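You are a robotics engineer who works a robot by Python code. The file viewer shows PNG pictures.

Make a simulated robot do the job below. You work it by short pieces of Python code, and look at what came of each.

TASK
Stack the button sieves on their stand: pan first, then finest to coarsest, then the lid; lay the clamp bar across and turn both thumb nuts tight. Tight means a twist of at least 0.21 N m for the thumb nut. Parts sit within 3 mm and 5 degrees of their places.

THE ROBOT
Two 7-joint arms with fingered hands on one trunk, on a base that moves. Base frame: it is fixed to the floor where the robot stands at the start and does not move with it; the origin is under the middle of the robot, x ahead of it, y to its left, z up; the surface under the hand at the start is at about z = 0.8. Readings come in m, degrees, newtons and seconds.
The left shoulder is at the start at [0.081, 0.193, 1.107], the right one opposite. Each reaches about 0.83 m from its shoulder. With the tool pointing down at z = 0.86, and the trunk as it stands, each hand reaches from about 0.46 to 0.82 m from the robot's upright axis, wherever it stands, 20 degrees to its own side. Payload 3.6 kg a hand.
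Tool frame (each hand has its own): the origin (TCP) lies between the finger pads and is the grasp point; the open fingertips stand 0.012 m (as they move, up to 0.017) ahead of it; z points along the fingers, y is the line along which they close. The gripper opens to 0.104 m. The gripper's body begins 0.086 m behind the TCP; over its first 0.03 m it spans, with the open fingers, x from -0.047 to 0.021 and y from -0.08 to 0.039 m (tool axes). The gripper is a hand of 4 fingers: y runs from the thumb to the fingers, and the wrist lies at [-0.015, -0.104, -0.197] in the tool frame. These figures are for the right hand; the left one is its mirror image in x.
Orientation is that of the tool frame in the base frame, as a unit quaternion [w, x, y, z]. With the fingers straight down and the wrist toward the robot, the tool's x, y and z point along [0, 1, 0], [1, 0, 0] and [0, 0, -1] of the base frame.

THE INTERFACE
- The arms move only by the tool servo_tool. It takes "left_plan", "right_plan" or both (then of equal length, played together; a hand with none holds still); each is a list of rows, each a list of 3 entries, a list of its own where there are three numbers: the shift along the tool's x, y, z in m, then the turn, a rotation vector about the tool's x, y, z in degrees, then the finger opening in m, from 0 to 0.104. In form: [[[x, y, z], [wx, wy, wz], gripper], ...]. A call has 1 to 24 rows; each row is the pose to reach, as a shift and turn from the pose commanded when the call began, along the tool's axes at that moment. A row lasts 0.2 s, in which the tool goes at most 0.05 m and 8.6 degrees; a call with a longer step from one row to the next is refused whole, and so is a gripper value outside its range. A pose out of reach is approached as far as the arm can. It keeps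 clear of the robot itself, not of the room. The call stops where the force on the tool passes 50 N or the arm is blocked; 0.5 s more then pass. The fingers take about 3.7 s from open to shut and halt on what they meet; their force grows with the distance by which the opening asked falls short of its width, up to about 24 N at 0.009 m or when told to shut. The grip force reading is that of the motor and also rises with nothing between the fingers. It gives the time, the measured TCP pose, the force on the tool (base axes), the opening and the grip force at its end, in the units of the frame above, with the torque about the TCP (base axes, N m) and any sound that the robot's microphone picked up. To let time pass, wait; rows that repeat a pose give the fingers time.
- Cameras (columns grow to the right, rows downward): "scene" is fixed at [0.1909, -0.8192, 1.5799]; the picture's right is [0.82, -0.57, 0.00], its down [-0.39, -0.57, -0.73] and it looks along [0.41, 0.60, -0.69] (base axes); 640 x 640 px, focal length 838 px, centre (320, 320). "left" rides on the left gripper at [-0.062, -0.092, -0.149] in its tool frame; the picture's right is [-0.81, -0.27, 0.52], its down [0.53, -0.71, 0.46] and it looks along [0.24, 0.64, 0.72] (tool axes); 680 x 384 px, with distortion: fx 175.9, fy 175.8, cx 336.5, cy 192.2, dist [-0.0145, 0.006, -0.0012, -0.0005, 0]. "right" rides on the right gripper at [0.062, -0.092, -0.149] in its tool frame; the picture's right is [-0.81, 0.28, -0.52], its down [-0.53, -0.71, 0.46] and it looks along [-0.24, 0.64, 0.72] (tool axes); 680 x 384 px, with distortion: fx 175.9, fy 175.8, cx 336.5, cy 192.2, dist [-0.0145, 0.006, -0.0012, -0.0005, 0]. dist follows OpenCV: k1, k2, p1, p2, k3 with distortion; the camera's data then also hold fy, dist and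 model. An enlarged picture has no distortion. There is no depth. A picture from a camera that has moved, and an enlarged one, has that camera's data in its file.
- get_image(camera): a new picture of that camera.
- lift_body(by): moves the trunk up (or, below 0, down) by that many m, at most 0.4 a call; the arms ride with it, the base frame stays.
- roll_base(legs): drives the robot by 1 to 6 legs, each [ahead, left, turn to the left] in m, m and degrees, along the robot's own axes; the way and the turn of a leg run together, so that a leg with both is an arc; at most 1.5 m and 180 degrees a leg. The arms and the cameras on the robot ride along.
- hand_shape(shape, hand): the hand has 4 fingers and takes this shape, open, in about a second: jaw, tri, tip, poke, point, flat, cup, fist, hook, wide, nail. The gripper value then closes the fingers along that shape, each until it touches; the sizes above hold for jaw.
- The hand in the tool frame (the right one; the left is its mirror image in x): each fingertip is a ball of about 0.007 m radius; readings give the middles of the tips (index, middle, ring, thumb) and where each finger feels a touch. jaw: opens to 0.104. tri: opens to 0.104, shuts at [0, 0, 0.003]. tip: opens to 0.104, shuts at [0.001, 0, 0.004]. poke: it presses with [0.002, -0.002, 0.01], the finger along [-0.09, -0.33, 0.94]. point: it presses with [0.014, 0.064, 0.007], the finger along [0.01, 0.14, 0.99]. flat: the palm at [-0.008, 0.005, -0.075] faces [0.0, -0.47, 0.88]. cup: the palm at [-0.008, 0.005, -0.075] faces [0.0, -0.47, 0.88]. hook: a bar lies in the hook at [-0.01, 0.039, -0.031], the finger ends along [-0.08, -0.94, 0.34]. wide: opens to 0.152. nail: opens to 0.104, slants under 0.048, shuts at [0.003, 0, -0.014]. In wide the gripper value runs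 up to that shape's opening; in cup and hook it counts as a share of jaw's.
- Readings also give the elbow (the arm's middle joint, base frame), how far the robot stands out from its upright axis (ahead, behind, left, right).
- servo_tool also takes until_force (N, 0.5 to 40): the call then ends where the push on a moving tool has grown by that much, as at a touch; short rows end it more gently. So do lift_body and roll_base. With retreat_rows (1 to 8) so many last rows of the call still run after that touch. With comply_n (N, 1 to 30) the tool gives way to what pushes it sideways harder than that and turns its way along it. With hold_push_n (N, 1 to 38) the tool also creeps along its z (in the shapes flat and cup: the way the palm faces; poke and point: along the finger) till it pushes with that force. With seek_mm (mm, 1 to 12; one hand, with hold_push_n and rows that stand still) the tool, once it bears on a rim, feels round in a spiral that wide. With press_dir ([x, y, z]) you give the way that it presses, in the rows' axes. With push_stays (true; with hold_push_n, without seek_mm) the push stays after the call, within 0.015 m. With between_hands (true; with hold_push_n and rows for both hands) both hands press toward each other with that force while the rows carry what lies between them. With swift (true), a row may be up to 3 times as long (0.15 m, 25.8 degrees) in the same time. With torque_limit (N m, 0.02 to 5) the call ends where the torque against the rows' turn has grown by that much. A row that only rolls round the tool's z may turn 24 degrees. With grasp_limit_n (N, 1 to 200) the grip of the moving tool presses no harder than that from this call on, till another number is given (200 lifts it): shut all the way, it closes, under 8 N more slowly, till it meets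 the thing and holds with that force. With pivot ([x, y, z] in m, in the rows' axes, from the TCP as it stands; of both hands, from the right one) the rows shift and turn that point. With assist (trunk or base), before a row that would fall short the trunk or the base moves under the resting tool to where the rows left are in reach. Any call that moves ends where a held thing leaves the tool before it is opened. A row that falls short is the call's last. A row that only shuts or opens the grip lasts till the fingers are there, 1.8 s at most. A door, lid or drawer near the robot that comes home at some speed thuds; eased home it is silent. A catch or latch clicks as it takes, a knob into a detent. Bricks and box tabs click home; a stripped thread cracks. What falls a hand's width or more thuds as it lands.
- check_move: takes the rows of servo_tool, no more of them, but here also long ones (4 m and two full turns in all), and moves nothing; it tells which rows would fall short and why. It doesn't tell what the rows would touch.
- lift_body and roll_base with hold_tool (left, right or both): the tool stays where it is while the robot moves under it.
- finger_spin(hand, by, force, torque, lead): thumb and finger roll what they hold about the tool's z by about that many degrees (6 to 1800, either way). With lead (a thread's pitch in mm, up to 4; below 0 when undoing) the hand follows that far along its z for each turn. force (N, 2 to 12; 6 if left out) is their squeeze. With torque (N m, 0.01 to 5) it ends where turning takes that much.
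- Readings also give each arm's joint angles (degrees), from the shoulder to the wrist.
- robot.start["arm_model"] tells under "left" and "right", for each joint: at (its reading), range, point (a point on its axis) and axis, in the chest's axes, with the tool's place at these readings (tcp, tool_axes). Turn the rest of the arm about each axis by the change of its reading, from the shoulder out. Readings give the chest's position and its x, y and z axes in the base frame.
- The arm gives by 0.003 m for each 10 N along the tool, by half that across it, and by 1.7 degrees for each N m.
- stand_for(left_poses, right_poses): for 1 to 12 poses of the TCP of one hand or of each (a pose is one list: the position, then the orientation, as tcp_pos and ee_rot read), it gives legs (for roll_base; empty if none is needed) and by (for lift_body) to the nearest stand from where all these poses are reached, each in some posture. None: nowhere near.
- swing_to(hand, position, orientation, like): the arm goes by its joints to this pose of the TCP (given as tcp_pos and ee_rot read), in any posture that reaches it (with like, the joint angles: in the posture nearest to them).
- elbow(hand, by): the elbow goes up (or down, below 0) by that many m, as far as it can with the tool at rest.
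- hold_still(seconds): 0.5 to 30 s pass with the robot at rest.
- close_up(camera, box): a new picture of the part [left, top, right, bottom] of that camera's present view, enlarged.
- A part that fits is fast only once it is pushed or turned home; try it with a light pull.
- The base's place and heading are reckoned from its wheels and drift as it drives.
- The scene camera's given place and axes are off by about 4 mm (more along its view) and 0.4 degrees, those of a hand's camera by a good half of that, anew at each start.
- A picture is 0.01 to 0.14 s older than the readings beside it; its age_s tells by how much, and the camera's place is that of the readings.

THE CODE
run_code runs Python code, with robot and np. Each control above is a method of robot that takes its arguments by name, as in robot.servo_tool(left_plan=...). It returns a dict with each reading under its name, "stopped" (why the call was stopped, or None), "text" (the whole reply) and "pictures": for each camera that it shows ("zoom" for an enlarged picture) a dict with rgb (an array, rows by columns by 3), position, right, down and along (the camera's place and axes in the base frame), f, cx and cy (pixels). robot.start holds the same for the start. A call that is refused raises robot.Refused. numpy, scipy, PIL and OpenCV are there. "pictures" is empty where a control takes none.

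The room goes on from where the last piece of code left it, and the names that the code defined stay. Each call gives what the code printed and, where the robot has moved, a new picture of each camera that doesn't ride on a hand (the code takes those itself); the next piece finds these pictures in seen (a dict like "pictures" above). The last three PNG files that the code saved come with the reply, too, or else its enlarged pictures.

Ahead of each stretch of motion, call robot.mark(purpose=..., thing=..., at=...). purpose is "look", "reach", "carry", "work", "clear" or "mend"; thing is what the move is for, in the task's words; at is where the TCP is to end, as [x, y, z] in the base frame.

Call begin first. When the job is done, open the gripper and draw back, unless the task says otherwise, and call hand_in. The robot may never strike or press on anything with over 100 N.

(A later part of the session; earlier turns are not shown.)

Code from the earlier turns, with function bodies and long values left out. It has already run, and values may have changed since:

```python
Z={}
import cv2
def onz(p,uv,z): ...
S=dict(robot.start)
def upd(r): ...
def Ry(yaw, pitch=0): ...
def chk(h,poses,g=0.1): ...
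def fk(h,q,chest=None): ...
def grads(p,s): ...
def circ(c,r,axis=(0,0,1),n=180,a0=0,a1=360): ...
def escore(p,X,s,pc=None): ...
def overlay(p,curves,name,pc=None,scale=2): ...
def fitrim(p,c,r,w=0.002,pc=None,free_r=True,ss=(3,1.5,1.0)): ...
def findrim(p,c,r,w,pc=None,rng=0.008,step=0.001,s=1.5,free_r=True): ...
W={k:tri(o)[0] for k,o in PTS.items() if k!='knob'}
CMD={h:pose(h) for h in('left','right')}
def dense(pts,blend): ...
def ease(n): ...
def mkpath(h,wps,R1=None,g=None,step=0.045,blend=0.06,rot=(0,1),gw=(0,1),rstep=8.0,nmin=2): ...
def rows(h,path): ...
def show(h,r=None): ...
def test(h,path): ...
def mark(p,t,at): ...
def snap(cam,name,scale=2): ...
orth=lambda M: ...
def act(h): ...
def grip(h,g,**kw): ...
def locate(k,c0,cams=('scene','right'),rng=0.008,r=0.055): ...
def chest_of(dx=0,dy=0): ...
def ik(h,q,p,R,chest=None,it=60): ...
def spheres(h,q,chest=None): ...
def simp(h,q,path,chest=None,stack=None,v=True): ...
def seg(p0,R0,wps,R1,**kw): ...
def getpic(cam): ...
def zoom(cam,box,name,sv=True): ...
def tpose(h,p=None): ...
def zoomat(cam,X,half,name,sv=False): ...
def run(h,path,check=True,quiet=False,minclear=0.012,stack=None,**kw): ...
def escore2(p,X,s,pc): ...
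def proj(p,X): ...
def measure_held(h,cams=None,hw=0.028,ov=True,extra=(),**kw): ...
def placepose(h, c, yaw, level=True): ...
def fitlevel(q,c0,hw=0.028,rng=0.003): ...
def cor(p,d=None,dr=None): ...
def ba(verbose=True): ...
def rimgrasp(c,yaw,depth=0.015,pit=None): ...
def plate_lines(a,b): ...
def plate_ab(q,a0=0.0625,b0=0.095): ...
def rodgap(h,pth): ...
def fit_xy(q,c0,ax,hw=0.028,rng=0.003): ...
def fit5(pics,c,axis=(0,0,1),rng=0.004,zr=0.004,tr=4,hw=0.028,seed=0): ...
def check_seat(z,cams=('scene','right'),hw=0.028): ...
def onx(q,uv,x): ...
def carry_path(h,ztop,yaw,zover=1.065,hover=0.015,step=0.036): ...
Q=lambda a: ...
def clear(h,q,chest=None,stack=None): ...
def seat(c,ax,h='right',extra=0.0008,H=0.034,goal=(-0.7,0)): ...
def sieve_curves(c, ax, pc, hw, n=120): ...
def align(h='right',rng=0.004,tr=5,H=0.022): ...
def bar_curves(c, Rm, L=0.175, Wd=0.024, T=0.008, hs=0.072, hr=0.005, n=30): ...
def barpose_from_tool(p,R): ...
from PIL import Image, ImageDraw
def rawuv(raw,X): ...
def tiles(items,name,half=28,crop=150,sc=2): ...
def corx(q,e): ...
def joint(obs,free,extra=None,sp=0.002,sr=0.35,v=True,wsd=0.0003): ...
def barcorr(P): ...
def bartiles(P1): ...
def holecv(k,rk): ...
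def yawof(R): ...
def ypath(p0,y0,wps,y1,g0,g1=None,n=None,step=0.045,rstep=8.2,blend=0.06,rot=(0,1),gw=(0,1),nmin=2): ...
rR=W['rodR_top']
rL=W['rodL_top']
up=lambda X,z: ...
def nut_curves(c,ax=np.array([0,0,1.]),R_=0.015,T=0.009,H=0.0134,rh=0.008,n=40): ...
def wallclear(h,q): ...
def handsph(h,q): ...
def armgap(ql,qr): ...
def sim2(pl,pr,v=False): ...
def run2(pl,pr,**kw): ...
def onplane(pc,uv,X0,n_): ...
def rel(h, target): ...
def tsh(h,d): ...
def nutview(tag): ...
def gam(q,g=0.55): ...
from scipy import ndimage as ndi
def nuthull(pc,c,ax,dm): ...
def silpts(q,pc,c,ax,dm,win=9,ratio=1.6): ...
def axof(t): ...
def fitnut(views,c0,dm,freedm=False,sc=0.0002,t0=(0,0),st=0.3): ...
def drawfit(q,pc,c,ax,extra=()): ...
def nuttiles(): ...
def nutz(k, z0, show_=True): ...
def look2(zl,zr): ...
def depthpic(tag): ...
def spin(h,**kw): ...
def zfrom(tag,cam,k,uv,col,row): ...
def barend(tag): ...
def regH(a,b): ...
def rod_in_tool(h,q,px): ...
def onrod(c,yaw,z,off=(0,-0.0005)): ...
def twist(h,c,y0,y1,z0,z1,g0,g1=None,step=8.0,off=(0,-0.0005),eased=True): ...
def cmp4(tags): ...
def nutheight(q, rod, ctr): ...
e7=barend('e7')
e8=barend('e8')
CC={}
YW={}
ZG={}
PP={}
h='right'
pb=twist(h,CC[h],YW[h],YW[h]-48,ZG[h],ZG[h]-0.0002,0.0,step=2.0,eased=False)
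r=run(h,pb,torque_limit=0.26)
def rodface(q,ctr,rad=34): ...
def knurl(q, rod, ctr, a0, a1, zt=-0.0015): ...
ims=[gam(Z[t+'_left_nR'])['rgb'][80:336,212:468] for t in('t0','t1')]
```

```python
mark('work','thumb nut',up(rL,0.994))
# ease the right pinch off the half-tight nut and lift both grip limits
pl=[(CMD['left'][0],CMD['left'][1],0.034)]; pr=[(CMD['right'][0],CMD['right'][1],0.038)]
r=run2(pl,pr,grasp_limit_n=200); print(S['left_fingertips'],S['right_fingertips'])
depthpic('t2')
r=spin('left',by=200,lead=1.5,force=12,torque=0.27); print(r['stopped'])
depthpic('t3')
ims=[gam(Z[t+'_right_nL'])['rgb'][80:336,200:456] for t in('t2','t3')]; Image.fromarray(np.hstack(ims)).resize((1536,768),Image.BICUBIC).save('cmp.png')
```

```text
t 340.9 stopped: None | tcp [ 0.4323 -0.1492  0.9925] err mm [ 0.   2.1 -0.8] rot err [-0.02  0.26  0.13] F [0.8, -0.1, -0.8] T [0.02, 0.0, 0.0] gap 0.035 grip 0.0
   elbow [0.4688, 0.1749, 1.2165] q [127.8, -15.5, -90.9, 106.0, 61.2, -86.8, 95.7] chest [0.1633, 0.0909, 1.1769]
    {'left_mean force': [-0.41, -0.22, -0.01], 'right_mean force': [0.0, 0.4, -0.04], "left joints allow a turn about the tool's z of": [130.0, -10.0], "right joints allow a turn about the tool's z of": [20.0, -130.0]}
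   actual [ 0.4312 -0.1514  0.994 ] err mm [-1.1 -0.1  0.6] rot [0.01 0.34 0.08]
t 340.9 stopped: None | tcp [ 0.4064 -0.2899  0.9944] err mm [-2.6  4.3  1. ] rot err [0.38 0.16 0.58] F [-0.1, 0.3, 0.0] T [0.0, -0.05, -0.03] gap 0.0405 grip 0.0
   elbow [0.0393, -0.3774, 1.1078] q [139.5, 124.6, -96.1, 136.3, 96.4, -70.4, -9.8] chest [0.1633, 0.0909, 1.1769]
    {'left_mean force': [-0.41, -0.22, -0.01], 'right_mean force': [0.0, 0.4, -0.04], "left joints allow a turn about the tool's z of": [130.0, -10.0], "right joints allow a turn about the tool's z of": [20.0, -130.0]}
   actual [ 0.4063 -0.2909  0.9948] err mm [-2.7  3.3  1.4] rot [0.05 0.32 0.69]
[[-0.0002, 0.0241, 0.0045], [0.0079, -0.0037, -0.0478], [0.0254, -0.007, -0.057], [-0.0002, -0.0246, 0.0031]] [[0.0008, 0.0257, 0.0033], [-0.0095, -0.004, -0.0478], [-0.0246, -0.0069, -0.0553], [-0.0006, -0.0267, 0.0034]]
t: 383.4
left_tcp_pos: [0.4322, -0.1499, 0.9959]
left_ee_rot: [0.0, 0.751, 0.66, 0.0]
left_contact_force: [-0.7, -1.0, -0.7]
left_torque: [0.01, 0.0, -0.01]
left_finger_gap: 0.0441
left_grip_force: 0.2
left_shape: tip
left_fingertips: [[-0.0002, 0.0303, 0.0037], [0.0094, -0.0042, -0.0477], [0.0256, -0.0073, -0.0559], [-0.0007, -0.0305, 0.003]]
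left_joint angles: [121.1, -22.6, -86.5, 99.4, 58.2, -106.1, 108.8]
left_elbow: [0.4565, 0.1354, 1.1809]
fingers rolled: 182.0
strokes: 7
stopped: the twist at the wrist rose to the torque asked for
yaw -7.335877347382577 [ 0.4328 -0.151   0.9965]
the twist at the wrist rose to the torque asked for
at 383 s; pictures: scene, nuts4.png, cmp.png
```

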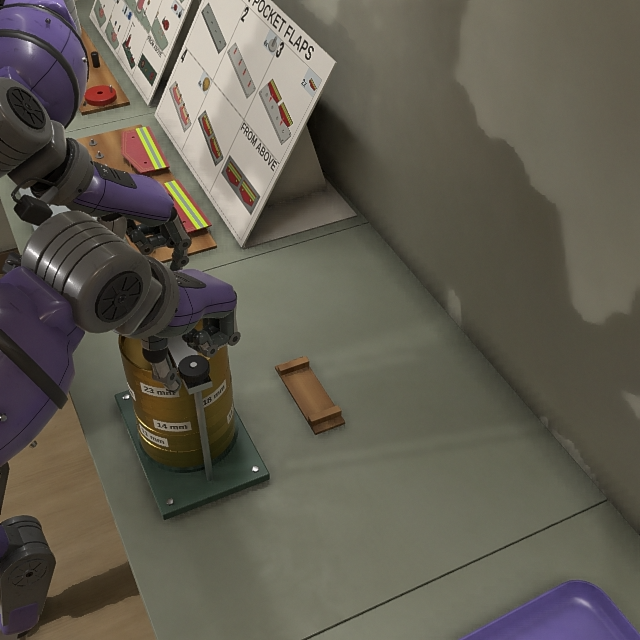

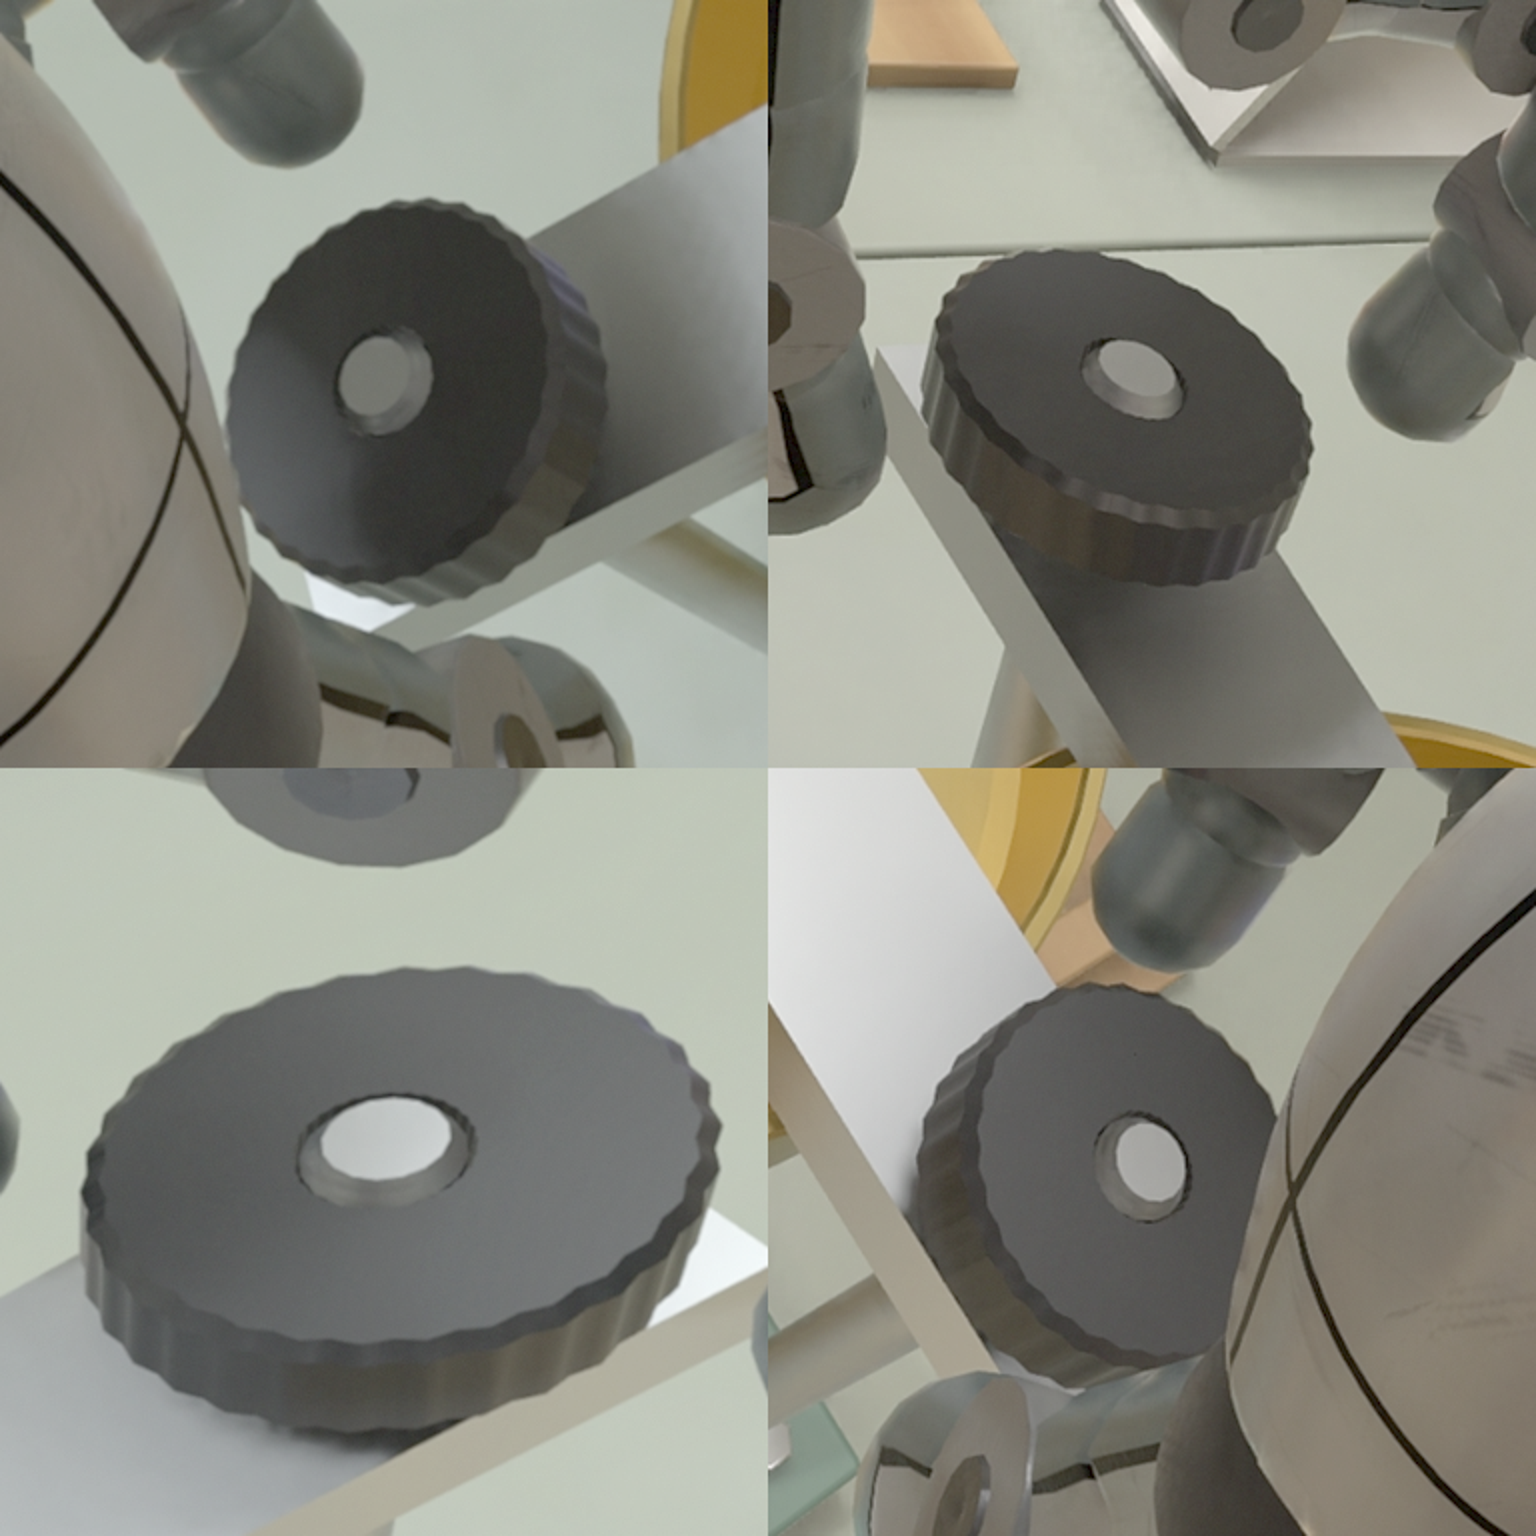

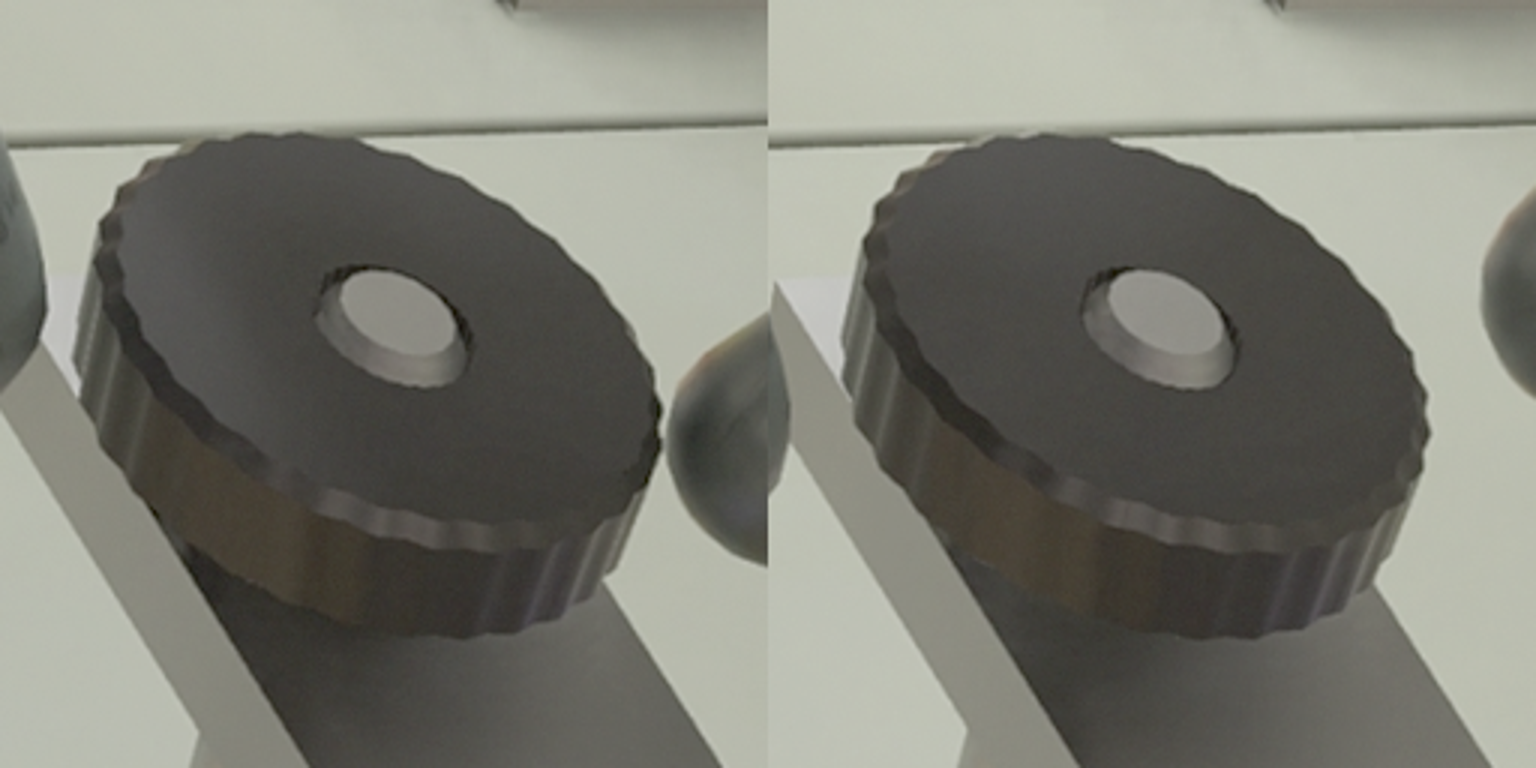

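```python
h='right'; CMD[h]=(CMD[h][0],CMD[h][1]); p,R=tpose(h); q=Z['t3_right_nR']
c_,_=rodface(q,(np.array([1151,1160])-768)/2+[148,0]); t_=R.T@(onz(cor(q),c_,p[2]+0.0005)-p); print(t_)
cR=CMD[h][0]+R@t_; y0=yawof(CMD[h][1]); z=CMD[h][0][2]-0.0005
path=ypath(CMD[h][0],y0,[onrod(CC[h],55,z)],55,0.038,0.038); print(cR-CC[h])
sim2(None,path)
```

```text
[-0.0024 -0.0003 -0.0005]
[ 0.0012 -0.0021 -0.0005]
armgap wall clL clR errL errR [ 0.052  0.363  0.081  0.079  0.    -0.   ] [ 121.  -23.  -86.   99.   58. -106.  109.] [ 142.  117. -100.  123.  114.  -80.  -46.]
every row is in reach
right fingertips at the last pose, as now bent (base frame): [[0.421, -0.268, 0.99], [0.412, -0.298, 1.041], [0.424, -0.31, 1.049], [0.392, -0.312, 0.991]]
at 383 s; pictures: scene
```

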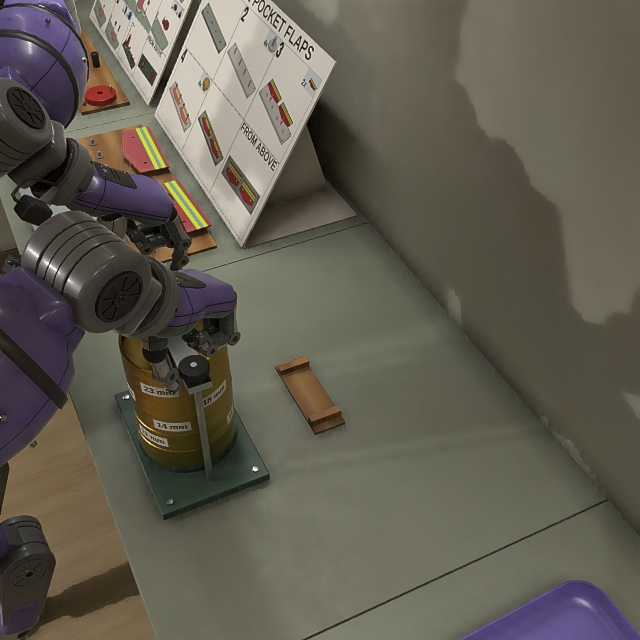

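```python
mark('work','thumb nut',up(rR,0.994))
path=ypath(CMD[h][0],y0,[onrod(cR,55,z)],55,0.038,0.036)
r=run(h,path)
depthpic('t4')
p,R=tpose(h); q=Z['t4_right_nR']; c_,_=rodface(q,proj(cor(q),rR)[0]); t_=R.T@(onz(cor(q),c_,p[2]+0.0008)-p); print(t_)
if abs(t_[0])<0.0013:
    r=spin('right',by=200,lead=1.5,force=12,torque=0.28); print(r['stopped'])
    depthpic('t5')
    ims=[gam(Z[t+'_left_nR'])['rgb'][:384,148:532] for t in('t4','t5')]; Image.fromarray(np.hstack(ims)).resize((1536,768),Image.BICUBIC).save('cmp.png')
```

```text
t 385.3 stopped: None | tcp [ 0.4091 -0.2928  0.9941] err mm [-0.9  3.3  1.2] rot err [0.18 0.18 0.7 ] F [-0.2, -0.1, -0.2] T [0.01, 0.0, 0.0] gap 0.0348 grip 0.2
   elbow [0.0815, -0.395, 1.1171] q [141.4, 116.2, -99.5, 122.9, 115.0, -79.6, -46.9] chest [0.1635, 0.0903, 1.1766]
    {"right joints allow a turn about the tool's z of": [50.0, -120.0]}
   actual [ 0.408  -0.2912  0.9936] err mm [-2.   5.   0.7] rot [0.16 0.12 0.93]
[-0.0009 -0.0007 -0.0008]
t: 406.4
right_tcp_pos: [0.4086, -0.2915, 0.9925]
right_ee_rot: [-0.001, 0.296, 0.955, 0.002]
right_contact_force: [-0.7, 0.1, 1.3]
right_mean force: [-0.08, 0.3, 0.14]
right_torque: [0.04, 0.0, 0.04]
right_finger_gap: 0.032
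right_grip_force: 0.1
right_shape: tip
right_fingertips: [[0.008, 0.0214, 0.0038], [-0.0082, -0.0027, -0.0511], [-0.0239, -0.0055, -0.0584], [-0.0095, -0.0228, 0.0021]]
right_touch: [[0.0122, 0.022, 0.012], -, -, -]
right_joint angles: [141.3, 116.3, -99.7, 122.9, 114.9, -79.4, -47.0]
right_elbow: [0.0815, -0.395, 1.1171]
fingers rolled: 197.0
strokes: 9
yaw 55.702247281956545 [ 0.4106 -0.2924  0.9924]
None
at 406 s; pictures: scene, nuts4.png, cmp.png
```

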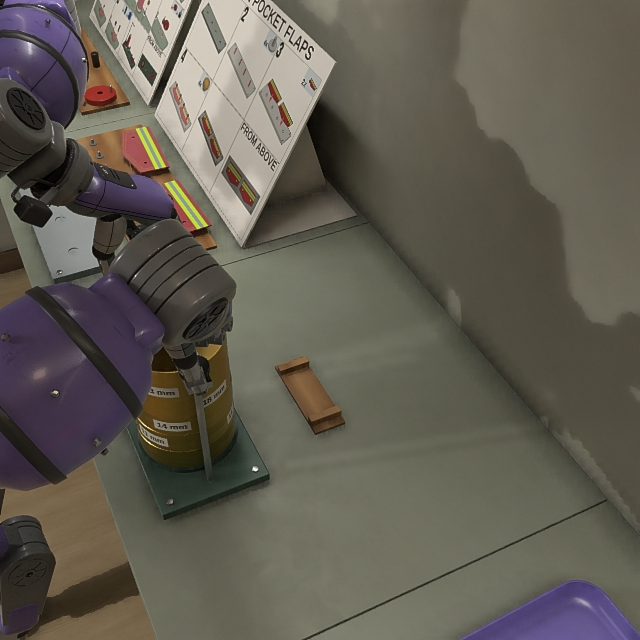

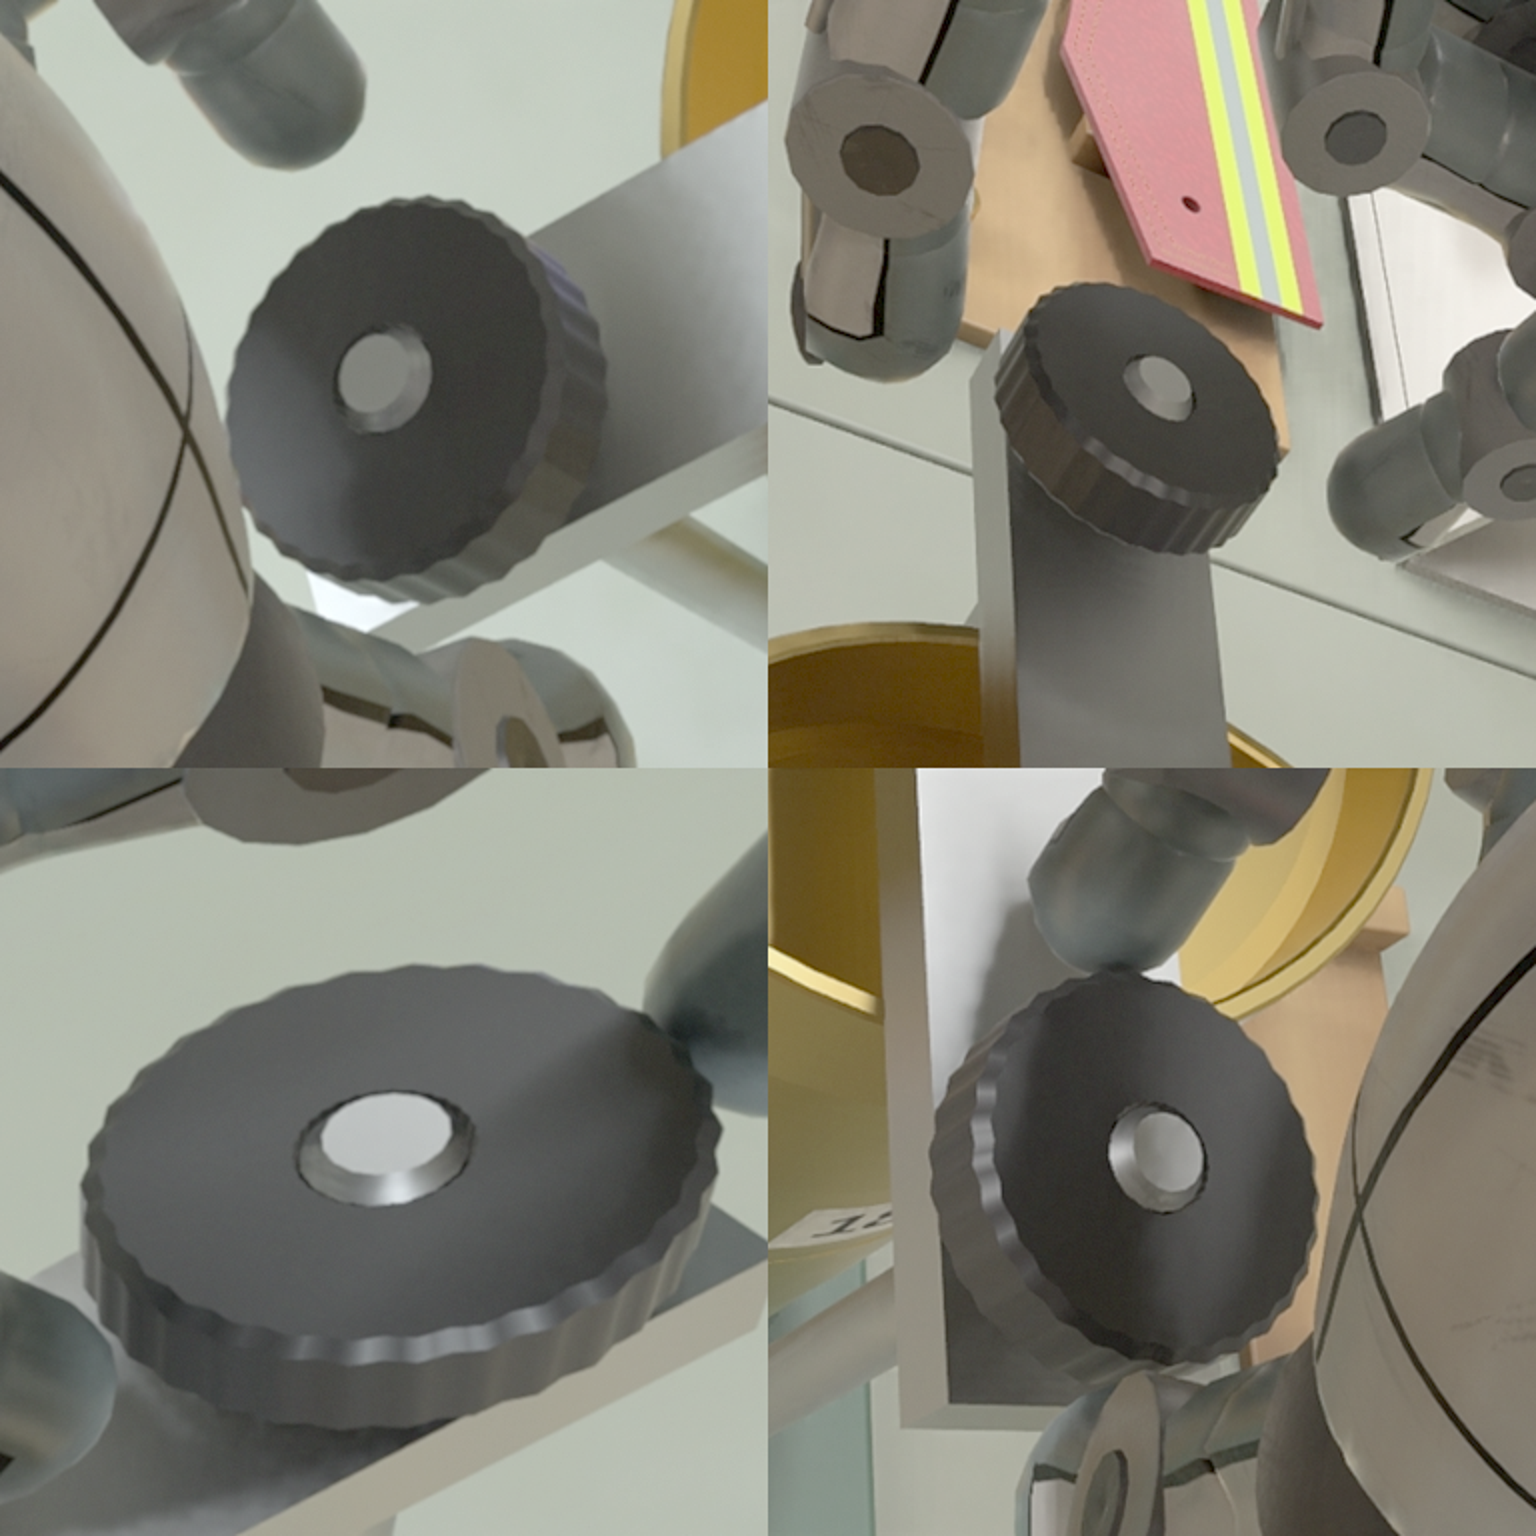

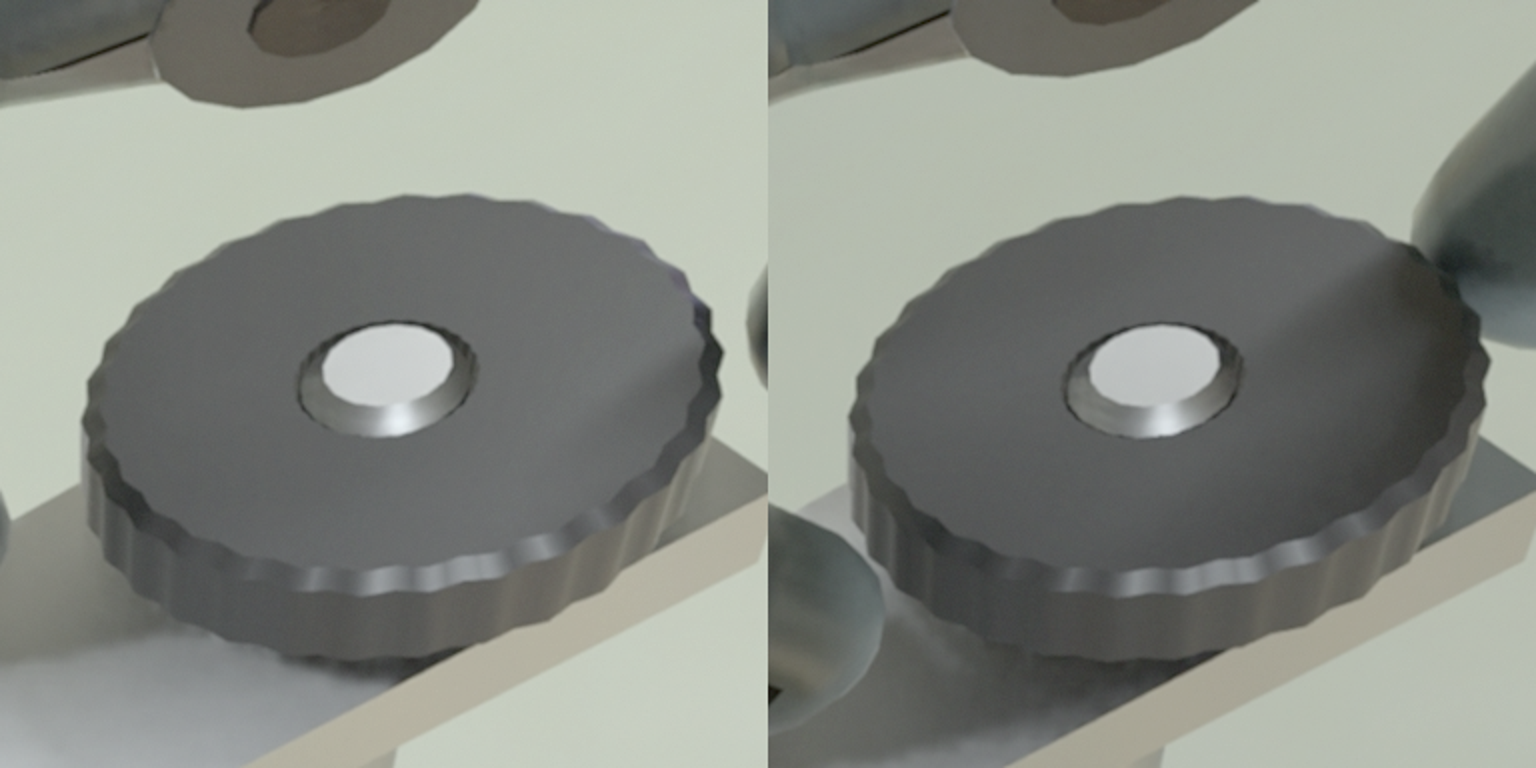

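```python
def phase(tag,cam,k,a0,a1):
    q=Z['%s_%s_%s'%(tag,cam,k)]; rod=W['rodL_top' if k=='nL' else 'rodR_top']; pc=cor(q)
    m,amp,n_=knurl(q,rod,proj(pc,rod)[0]+PHO.get((cam,k),0),a0,a1); nb=max(amp,key=lambda n:abs(amp[n]))
    print(tag,k,'edge',round(m,3),'n',nb,'amp',round(abs(amp[30])*1000,3),'phase',round(np.degrees(np.angle(amp[30]))/30,2),n_)
PHO={}
for t in('t3','t4','t5'): phase(t,'left','nR',-110,-10)
p,R=tpose(h); q=Z['t5_right_nR']; t_=R.T@(onz(cor(q),(np.array([1167,1151])-768)/2+[148,0],p[2]+0.002)-p); print(t_)
cR=CMD[h][0]+R@t_; y0=yawof(CMD[h][1]); z=CMD[h][0][2]+0.0015
a=onrod(cR,y0,z,off=(0.0005,-0.0005)); print((a-CMD[h][0])*1000)
r=run(h,[(a,Ry(y0),0.032),(a,Ry(y0),0.0)],check=False); print(S['right_fingertips'])
r=run(h,twist(h,cR,y0,y0-8,z,z,0.0,step=2.0,off=(0.0005,-0.0005),eased=False),check=False); print(S['right_fingertips'])
depthpic('t6'); phase('t6','left','nR',-110,-10)
```

```text
t3 nR edge 14.472 n 29 amp 0.138 phase -2.3 1866
t4 nR edge 14.454 n 29 amp 0.134 phase -2.16 1936
t5 nR edge 14.402 n 29 amp 0.129 phase -4.05 1932
[ 0.0001 -0.0012 -0.002 ]
[-0.0766 -0.7458  1.5   ]
t 407.9 stopped: None | tcp [ 0.4085 -0.2928  0.9961] err mm [-2.1  0.4  2.2] rot err [ 0.14  0.08 -0.25] F [1.0, -0.2, 0.1] T [0.01, -0.02, -0.07] gap 0.0199 grip 23.1
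   elbow [0.0804, -0.394, 1.1202] q [141.3, 116.2, -99.4, 122.7, 115.0, -79.6, -47.0] chest [0.1636, 0.0902, 1.1766]
    {'right_touch': [[0.0002, 0.014, 0.0034], None, None, [-0.0009, -0.0152, 0.0033]], "right joints allow a turn about the tool's z of": [50.0, -120.0]}
   actual [ 0.4102 -0.2948  0.9942] err mm [-0.4 -1.6  0.3] rot [ 0.08  0.08 -0.1 ]
[[0.0, 0.0178, 0.0039], [-0.0081, -0.0029, -0.053], [-0.0248, -0.0072, -0.0607], [0.0007, -0.0199, 0.0032]]
t 409.1 stopped: None | tcp [ 0.4076 -0.2936  0.9943] err mm [-3.  -0.3  0.4] rot err [ 0.36 -0.02  0.1 ] F [-1.9, 0.7, 0.2] T [0.01, 0.0, 0.02] gap 0.0197 grip 24.0
   elbow [0.0703, -0.3911, 1.111] q [142.2, 118.7, -99.4, 125.6, 111.2, -77.3, -39.1] chest [0.1621, 0.091, 1.1773]
    {'right_touch': [[-0.0002, 0.0136, 0.0041], None, None, [-0.0025, -0.0154, 0.0032]], "right joints allow a turn about the tool's z of": [40.0, -130.0]}
   actual [ 0.4101 -0.2928  0.995 ] err mm [-0.4  0.4  1.1] rot [0.28 0.1  0.25]
[[0.0, 0.0178, 0.0039], [-0.0082, -0.0018, -0.0589], [-0.0246, -0.0035, -0.0654], [-0.002, -0.0195, 0.0029]]
t6 nR edge 14.356 n 29 amp 0.135 phase -4.01 1907
at 409 s; pictures: scene, nuts4.png
```

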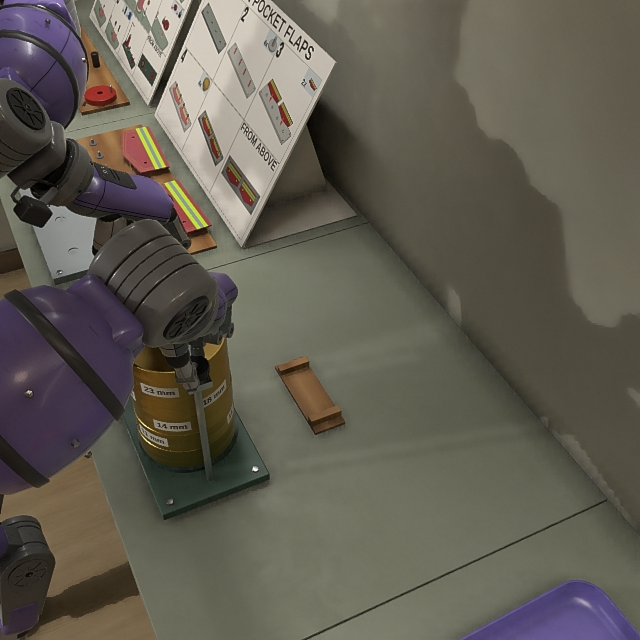

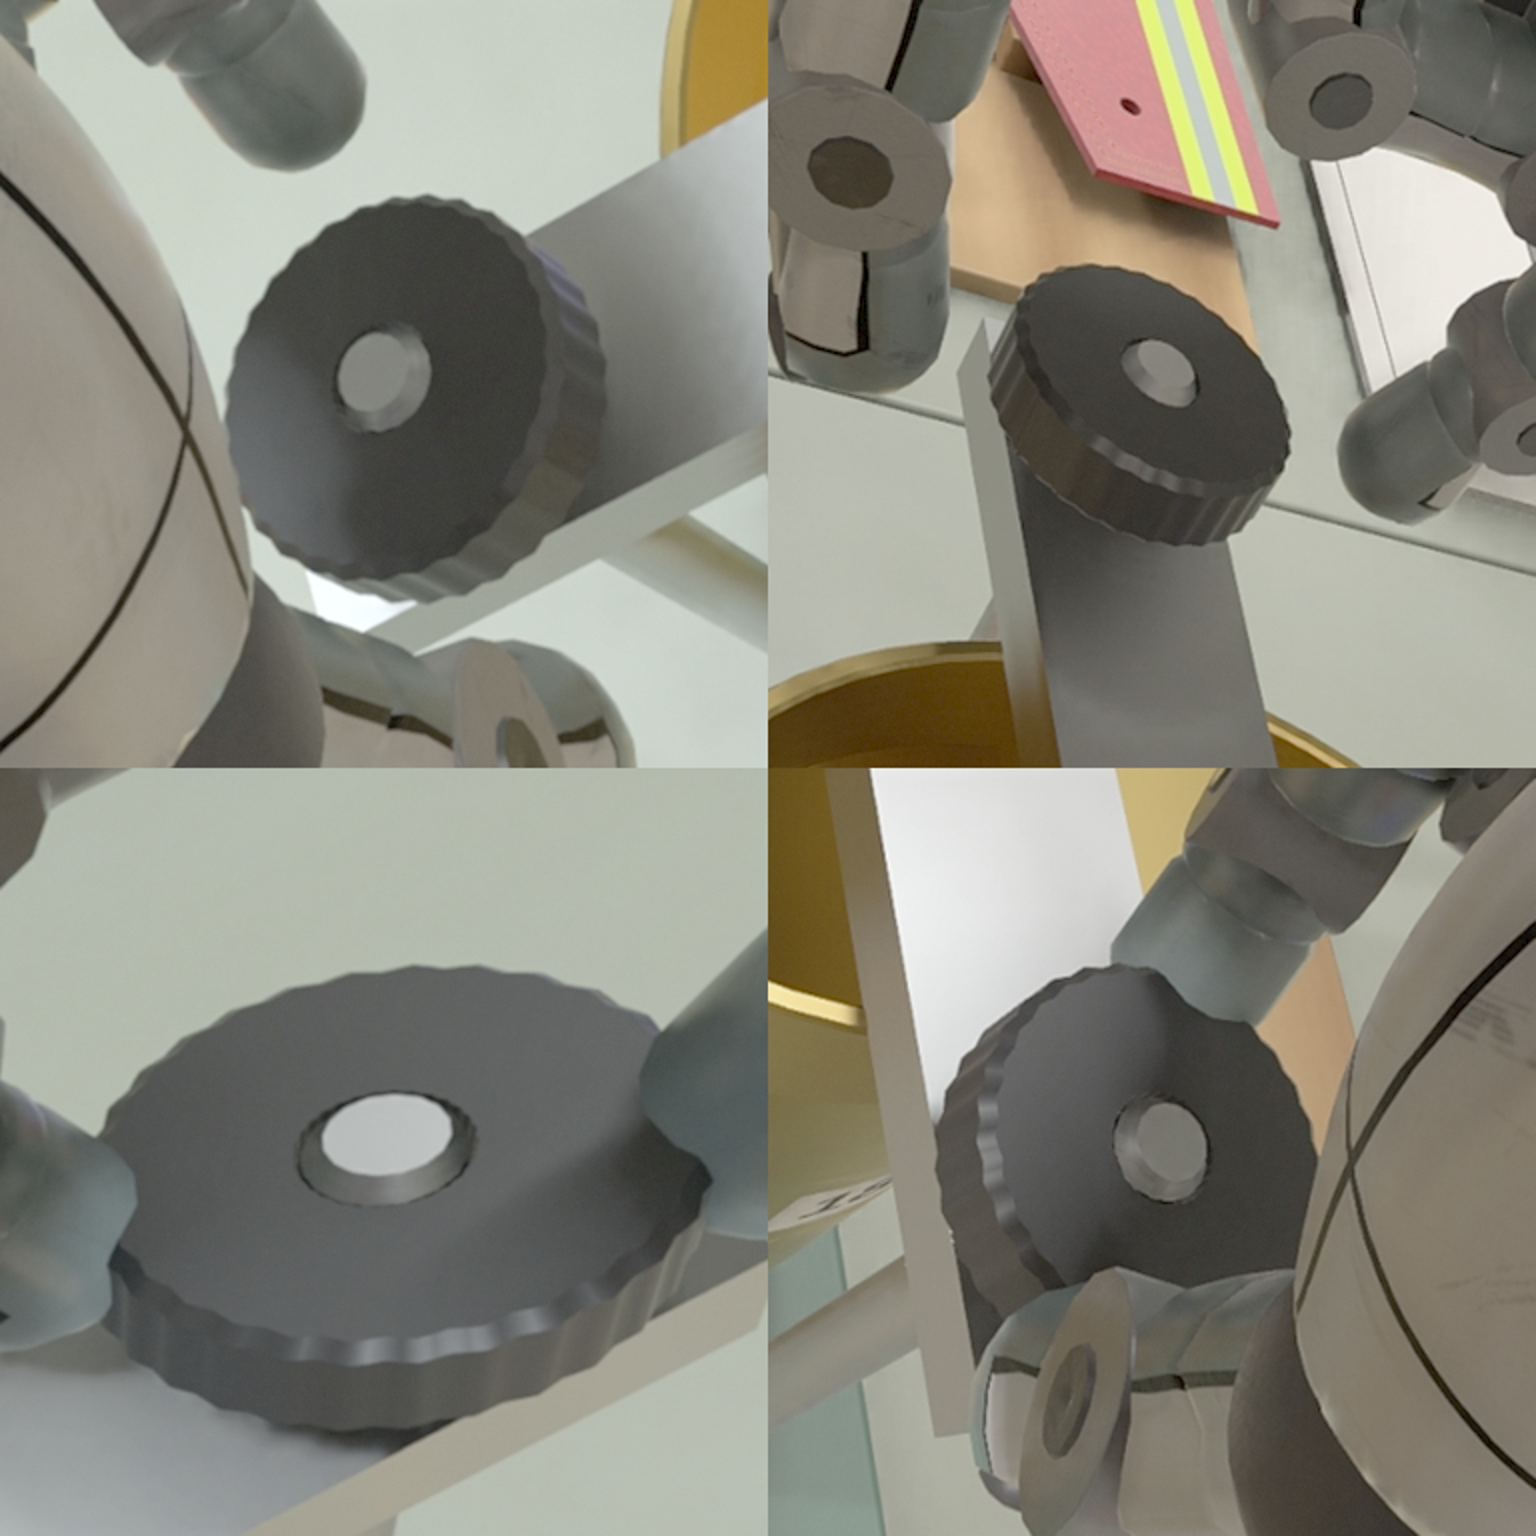

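```python
NTW=[6]
def more(h,c,deg,off=(0.0005,-0.0005),step=2.5):
    y=yawof(CMD[h][1]); z=CMD[h][0][2]; o0=(CMD[h][1].T@(c-CMD[h][0]))[:2]; n=max(2,int(np.ceil(abs(deg)/step)))
    pth=[(onrod(c,y-deg*a,z,o0+(np.array(off)-o0)*a),Ry(y-deg*a),0.0) for a in np.arange(1,n+1)/n]
    r=run(h,pth,check=False); R=CMD[h][1]; print(S[h+'_fingertips'],'F tool',(R.T@np.array(S[h+'_contact_force'])).round(1),'yaw',round(yawof(R),1))
    NTW[0]+=1; tag='t%d'%NTW[0]; depthpic(tag); return tag
tag=more(h,cR,14); phase(tag,'left','nR',-110,-10)
```

```text
t 410.5 stopped: None | tcp [ 0.4074 -0.2932  0.9943] err mm [-3.2  0.3  0.4] rot err [ 0.51 -0.01  0.6 ] F [0.2, 3.2, -0.2] T [0.06, -0.02, 0.25] gap 0.0194 grip 23.6
   elbow [0.0532, -0.3812, 1.1123] q [139.6, 122.2, -96.9, 130.8, 104.7, -72.3, -25.0] chest [0.1621, 0.0912, 1.1773]
    {'right_touch': [[0.0007, 0.0136, 0.0035], None, None, [-0.0047, -0.0147, 0.0033]], "right joints allow a turn about the tool's z of": [30.0, -120.0]}
   actual [ 0.4086 -0.2941  0.9939] err mm [-1.9 -0.7  0. ] rot [0.38 0.15 0.69]
[[0.0015, 0.0178, 0.0044], [-0.0082, -0.0018, -0.0589], [-0.0246, -0.0035, -0.0654], [-0.0052, -0.0185, 0.0033]] F tool [2.6 1.9 0.2] yaw 33.7
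t7 nR edge 14.489 n 29 amp 0.133 phase -5.9 1605
at 411 s; pictures: scene, nuts4.png
```

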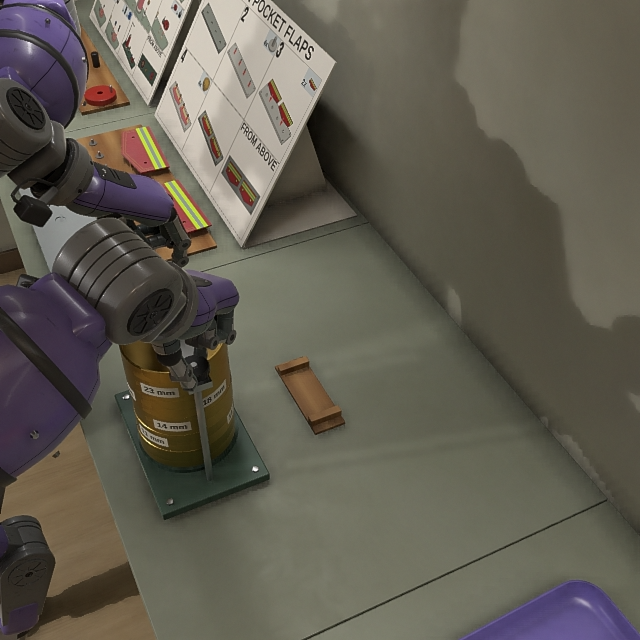

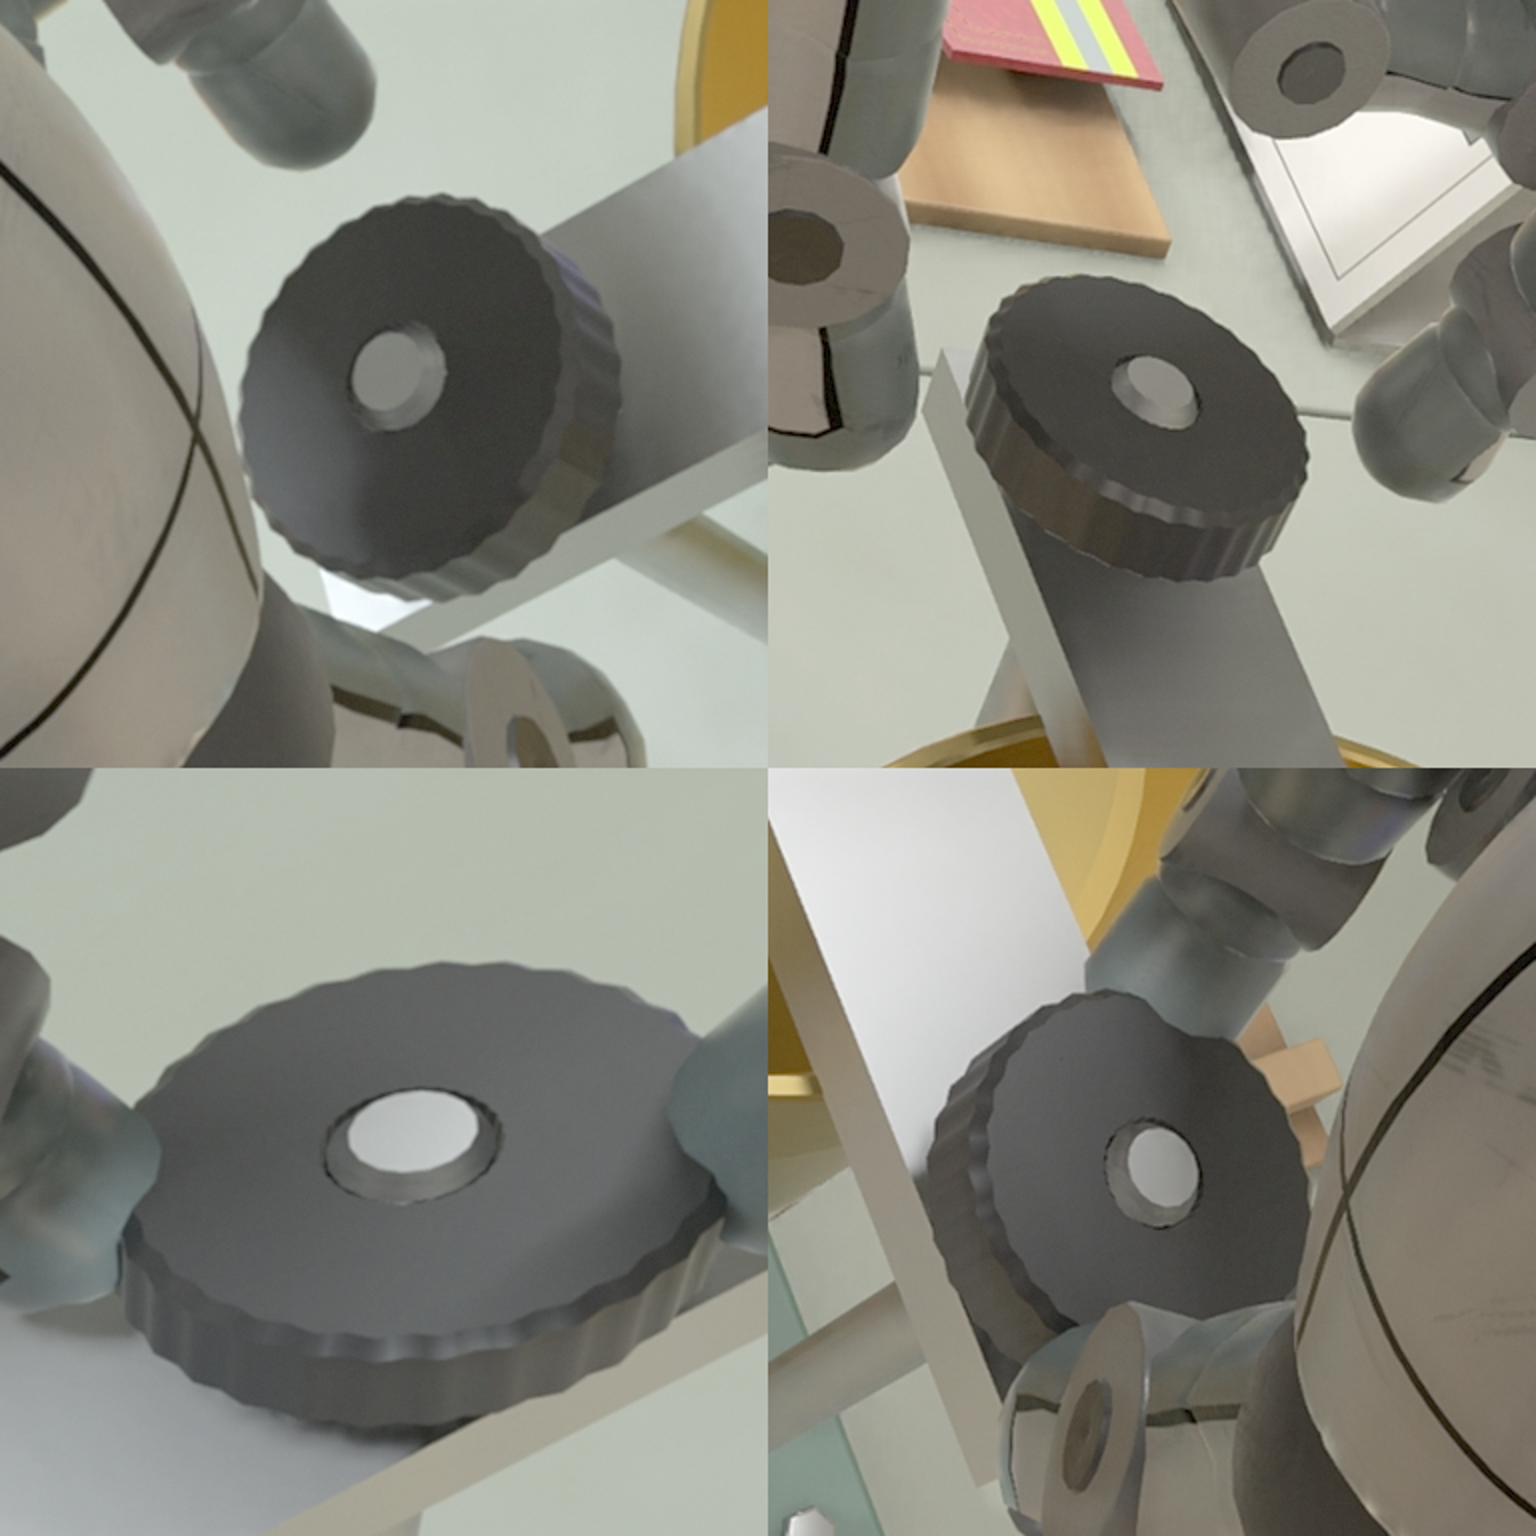

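```python
rr=robot.get_image(camera='left'); print([k for k in rr if k!='text']); print(rr['text'][:300])
print([robot.get_image(camera='left').get('right_torque') for _ in range(4)])
```

```text
['stopped', 'taken', 'pictures']
taken
[None, None, None, None]
at 411 s; pictures: none, as the robot has not moved
```

```python
tag=more(h,cR,4); TQ=[S['right_torque'][2]]
for _ in range(3):
    r=upd(robot.hold_still(seconds=0.5)); TQ.append(S['right_torque'][2])
print(TQ,S['left_torque'],S['right_fingertips'],S.get('right_mean force'),[k for k in r if 'torque' in k])
depthpic('t8b')
def knurlcmp(tags,cam,k,name='cmp.png'):
    ims=[]; b=None
    for t in tags:
        q=Z['%s_%s_%s'%(t,cam,k)]; g=gam(q)['rgb']; G=cv2.cvtColor(g,cv2.COLOR_RGB2GRAY).astype(np.float32); G=np.hypot(cv2.Sobel(G,-1,1,0),cv2.Sobel(G,-1,0,1)); G=np.sqrt(G)
        if b is None:
            c=proj(cor(q),W['rodL_top' if k=='nL' else 'rodR_top'])[0].astype(int); b=G[c[1]-38:c[1]+38,c[0]-50:c[0]+50]
        m=cv2.matchTemplate(G,b,cv2.TM_CCOEFF_NORMED); y,x=np.unravel_index(m.argmax(),m.shape)
        sx=x+0.5*(m[y,x-1]-m[y,x+1])/(m[y,x-1]-2*m[y,x]+m[y,x+1]); sy=y+0.5*(m[y-1,x]-m[y+1,x])/(m[y-1,x]-2*m[y,x]+m[y+1,x])
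        M=np.float32([[0.25,0,sx+50-180],[0,0.25,sy+38-100]]); w=cv2.warpAffine(g,M,(1440,380),flags=cv2.INTER_CUBIC|cv2.WARP_INVERSE_MAP); w[::6,::60]=(255,0,0); ims.append(w)
    Image.fromarray(np.vstack(ims)).save(name)
knurlcmp(['t4','t6','t7','t8b'],'left','nR')
```

```text
t 411.3 stopped: None | tcp [ 0.4077 -0.2933  0.9942] err mm [-2.8  0.2  0.3] rot err [-0.06 -0.1   0.71] F [0.8, 1.7, 0.2] T [0.03, -0.03, 0.37] gap 0.019 grip 24.3
   elbow [0.0475, -0.3775, 1.1105] q [139.8, 123.2, -96.5, 132.8, 101.8, -71.5, -20.2] chest [0.1624, 0.091, 1.177]
    {'right_touch': [[-0.0007, 0.0144, 0.0046], None, None, [-0.0039, -0.0146, 0.0035]], "right joints allow a turn about the tool's z of": [30.0, -120.0]}
   actual [ 0.4097 -0.2928  0.9952] err mm [-0.8  0.7  1.3] rot [-0.09 -0.11  0.92]
[[0.0015, 0.0178, 0.0044], [-0.0082, -0.0018, -0.0589], [-0.0246, -0.0035, -0.0654], [-0.0052, -0.0185, 0.0033]] F tool [ 1.1  1.5 -0.2] yaw 29.7
[0.37, 0.35, 0.22, 0.25] [-0.01, -0.01, 0.01] [[-0.0002, 0.0181, 0.0036], [-0.0082, -0.0018, -0.0589], [-0.0246, -0.0035, -0.0654], [0.0018, -0.0191, 0.0033]] [6.04, -7.73, 0.13] ['left_torque', 'right_torque']
at 413 s; pictures: scene, nuts4.png, cmp.png
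```

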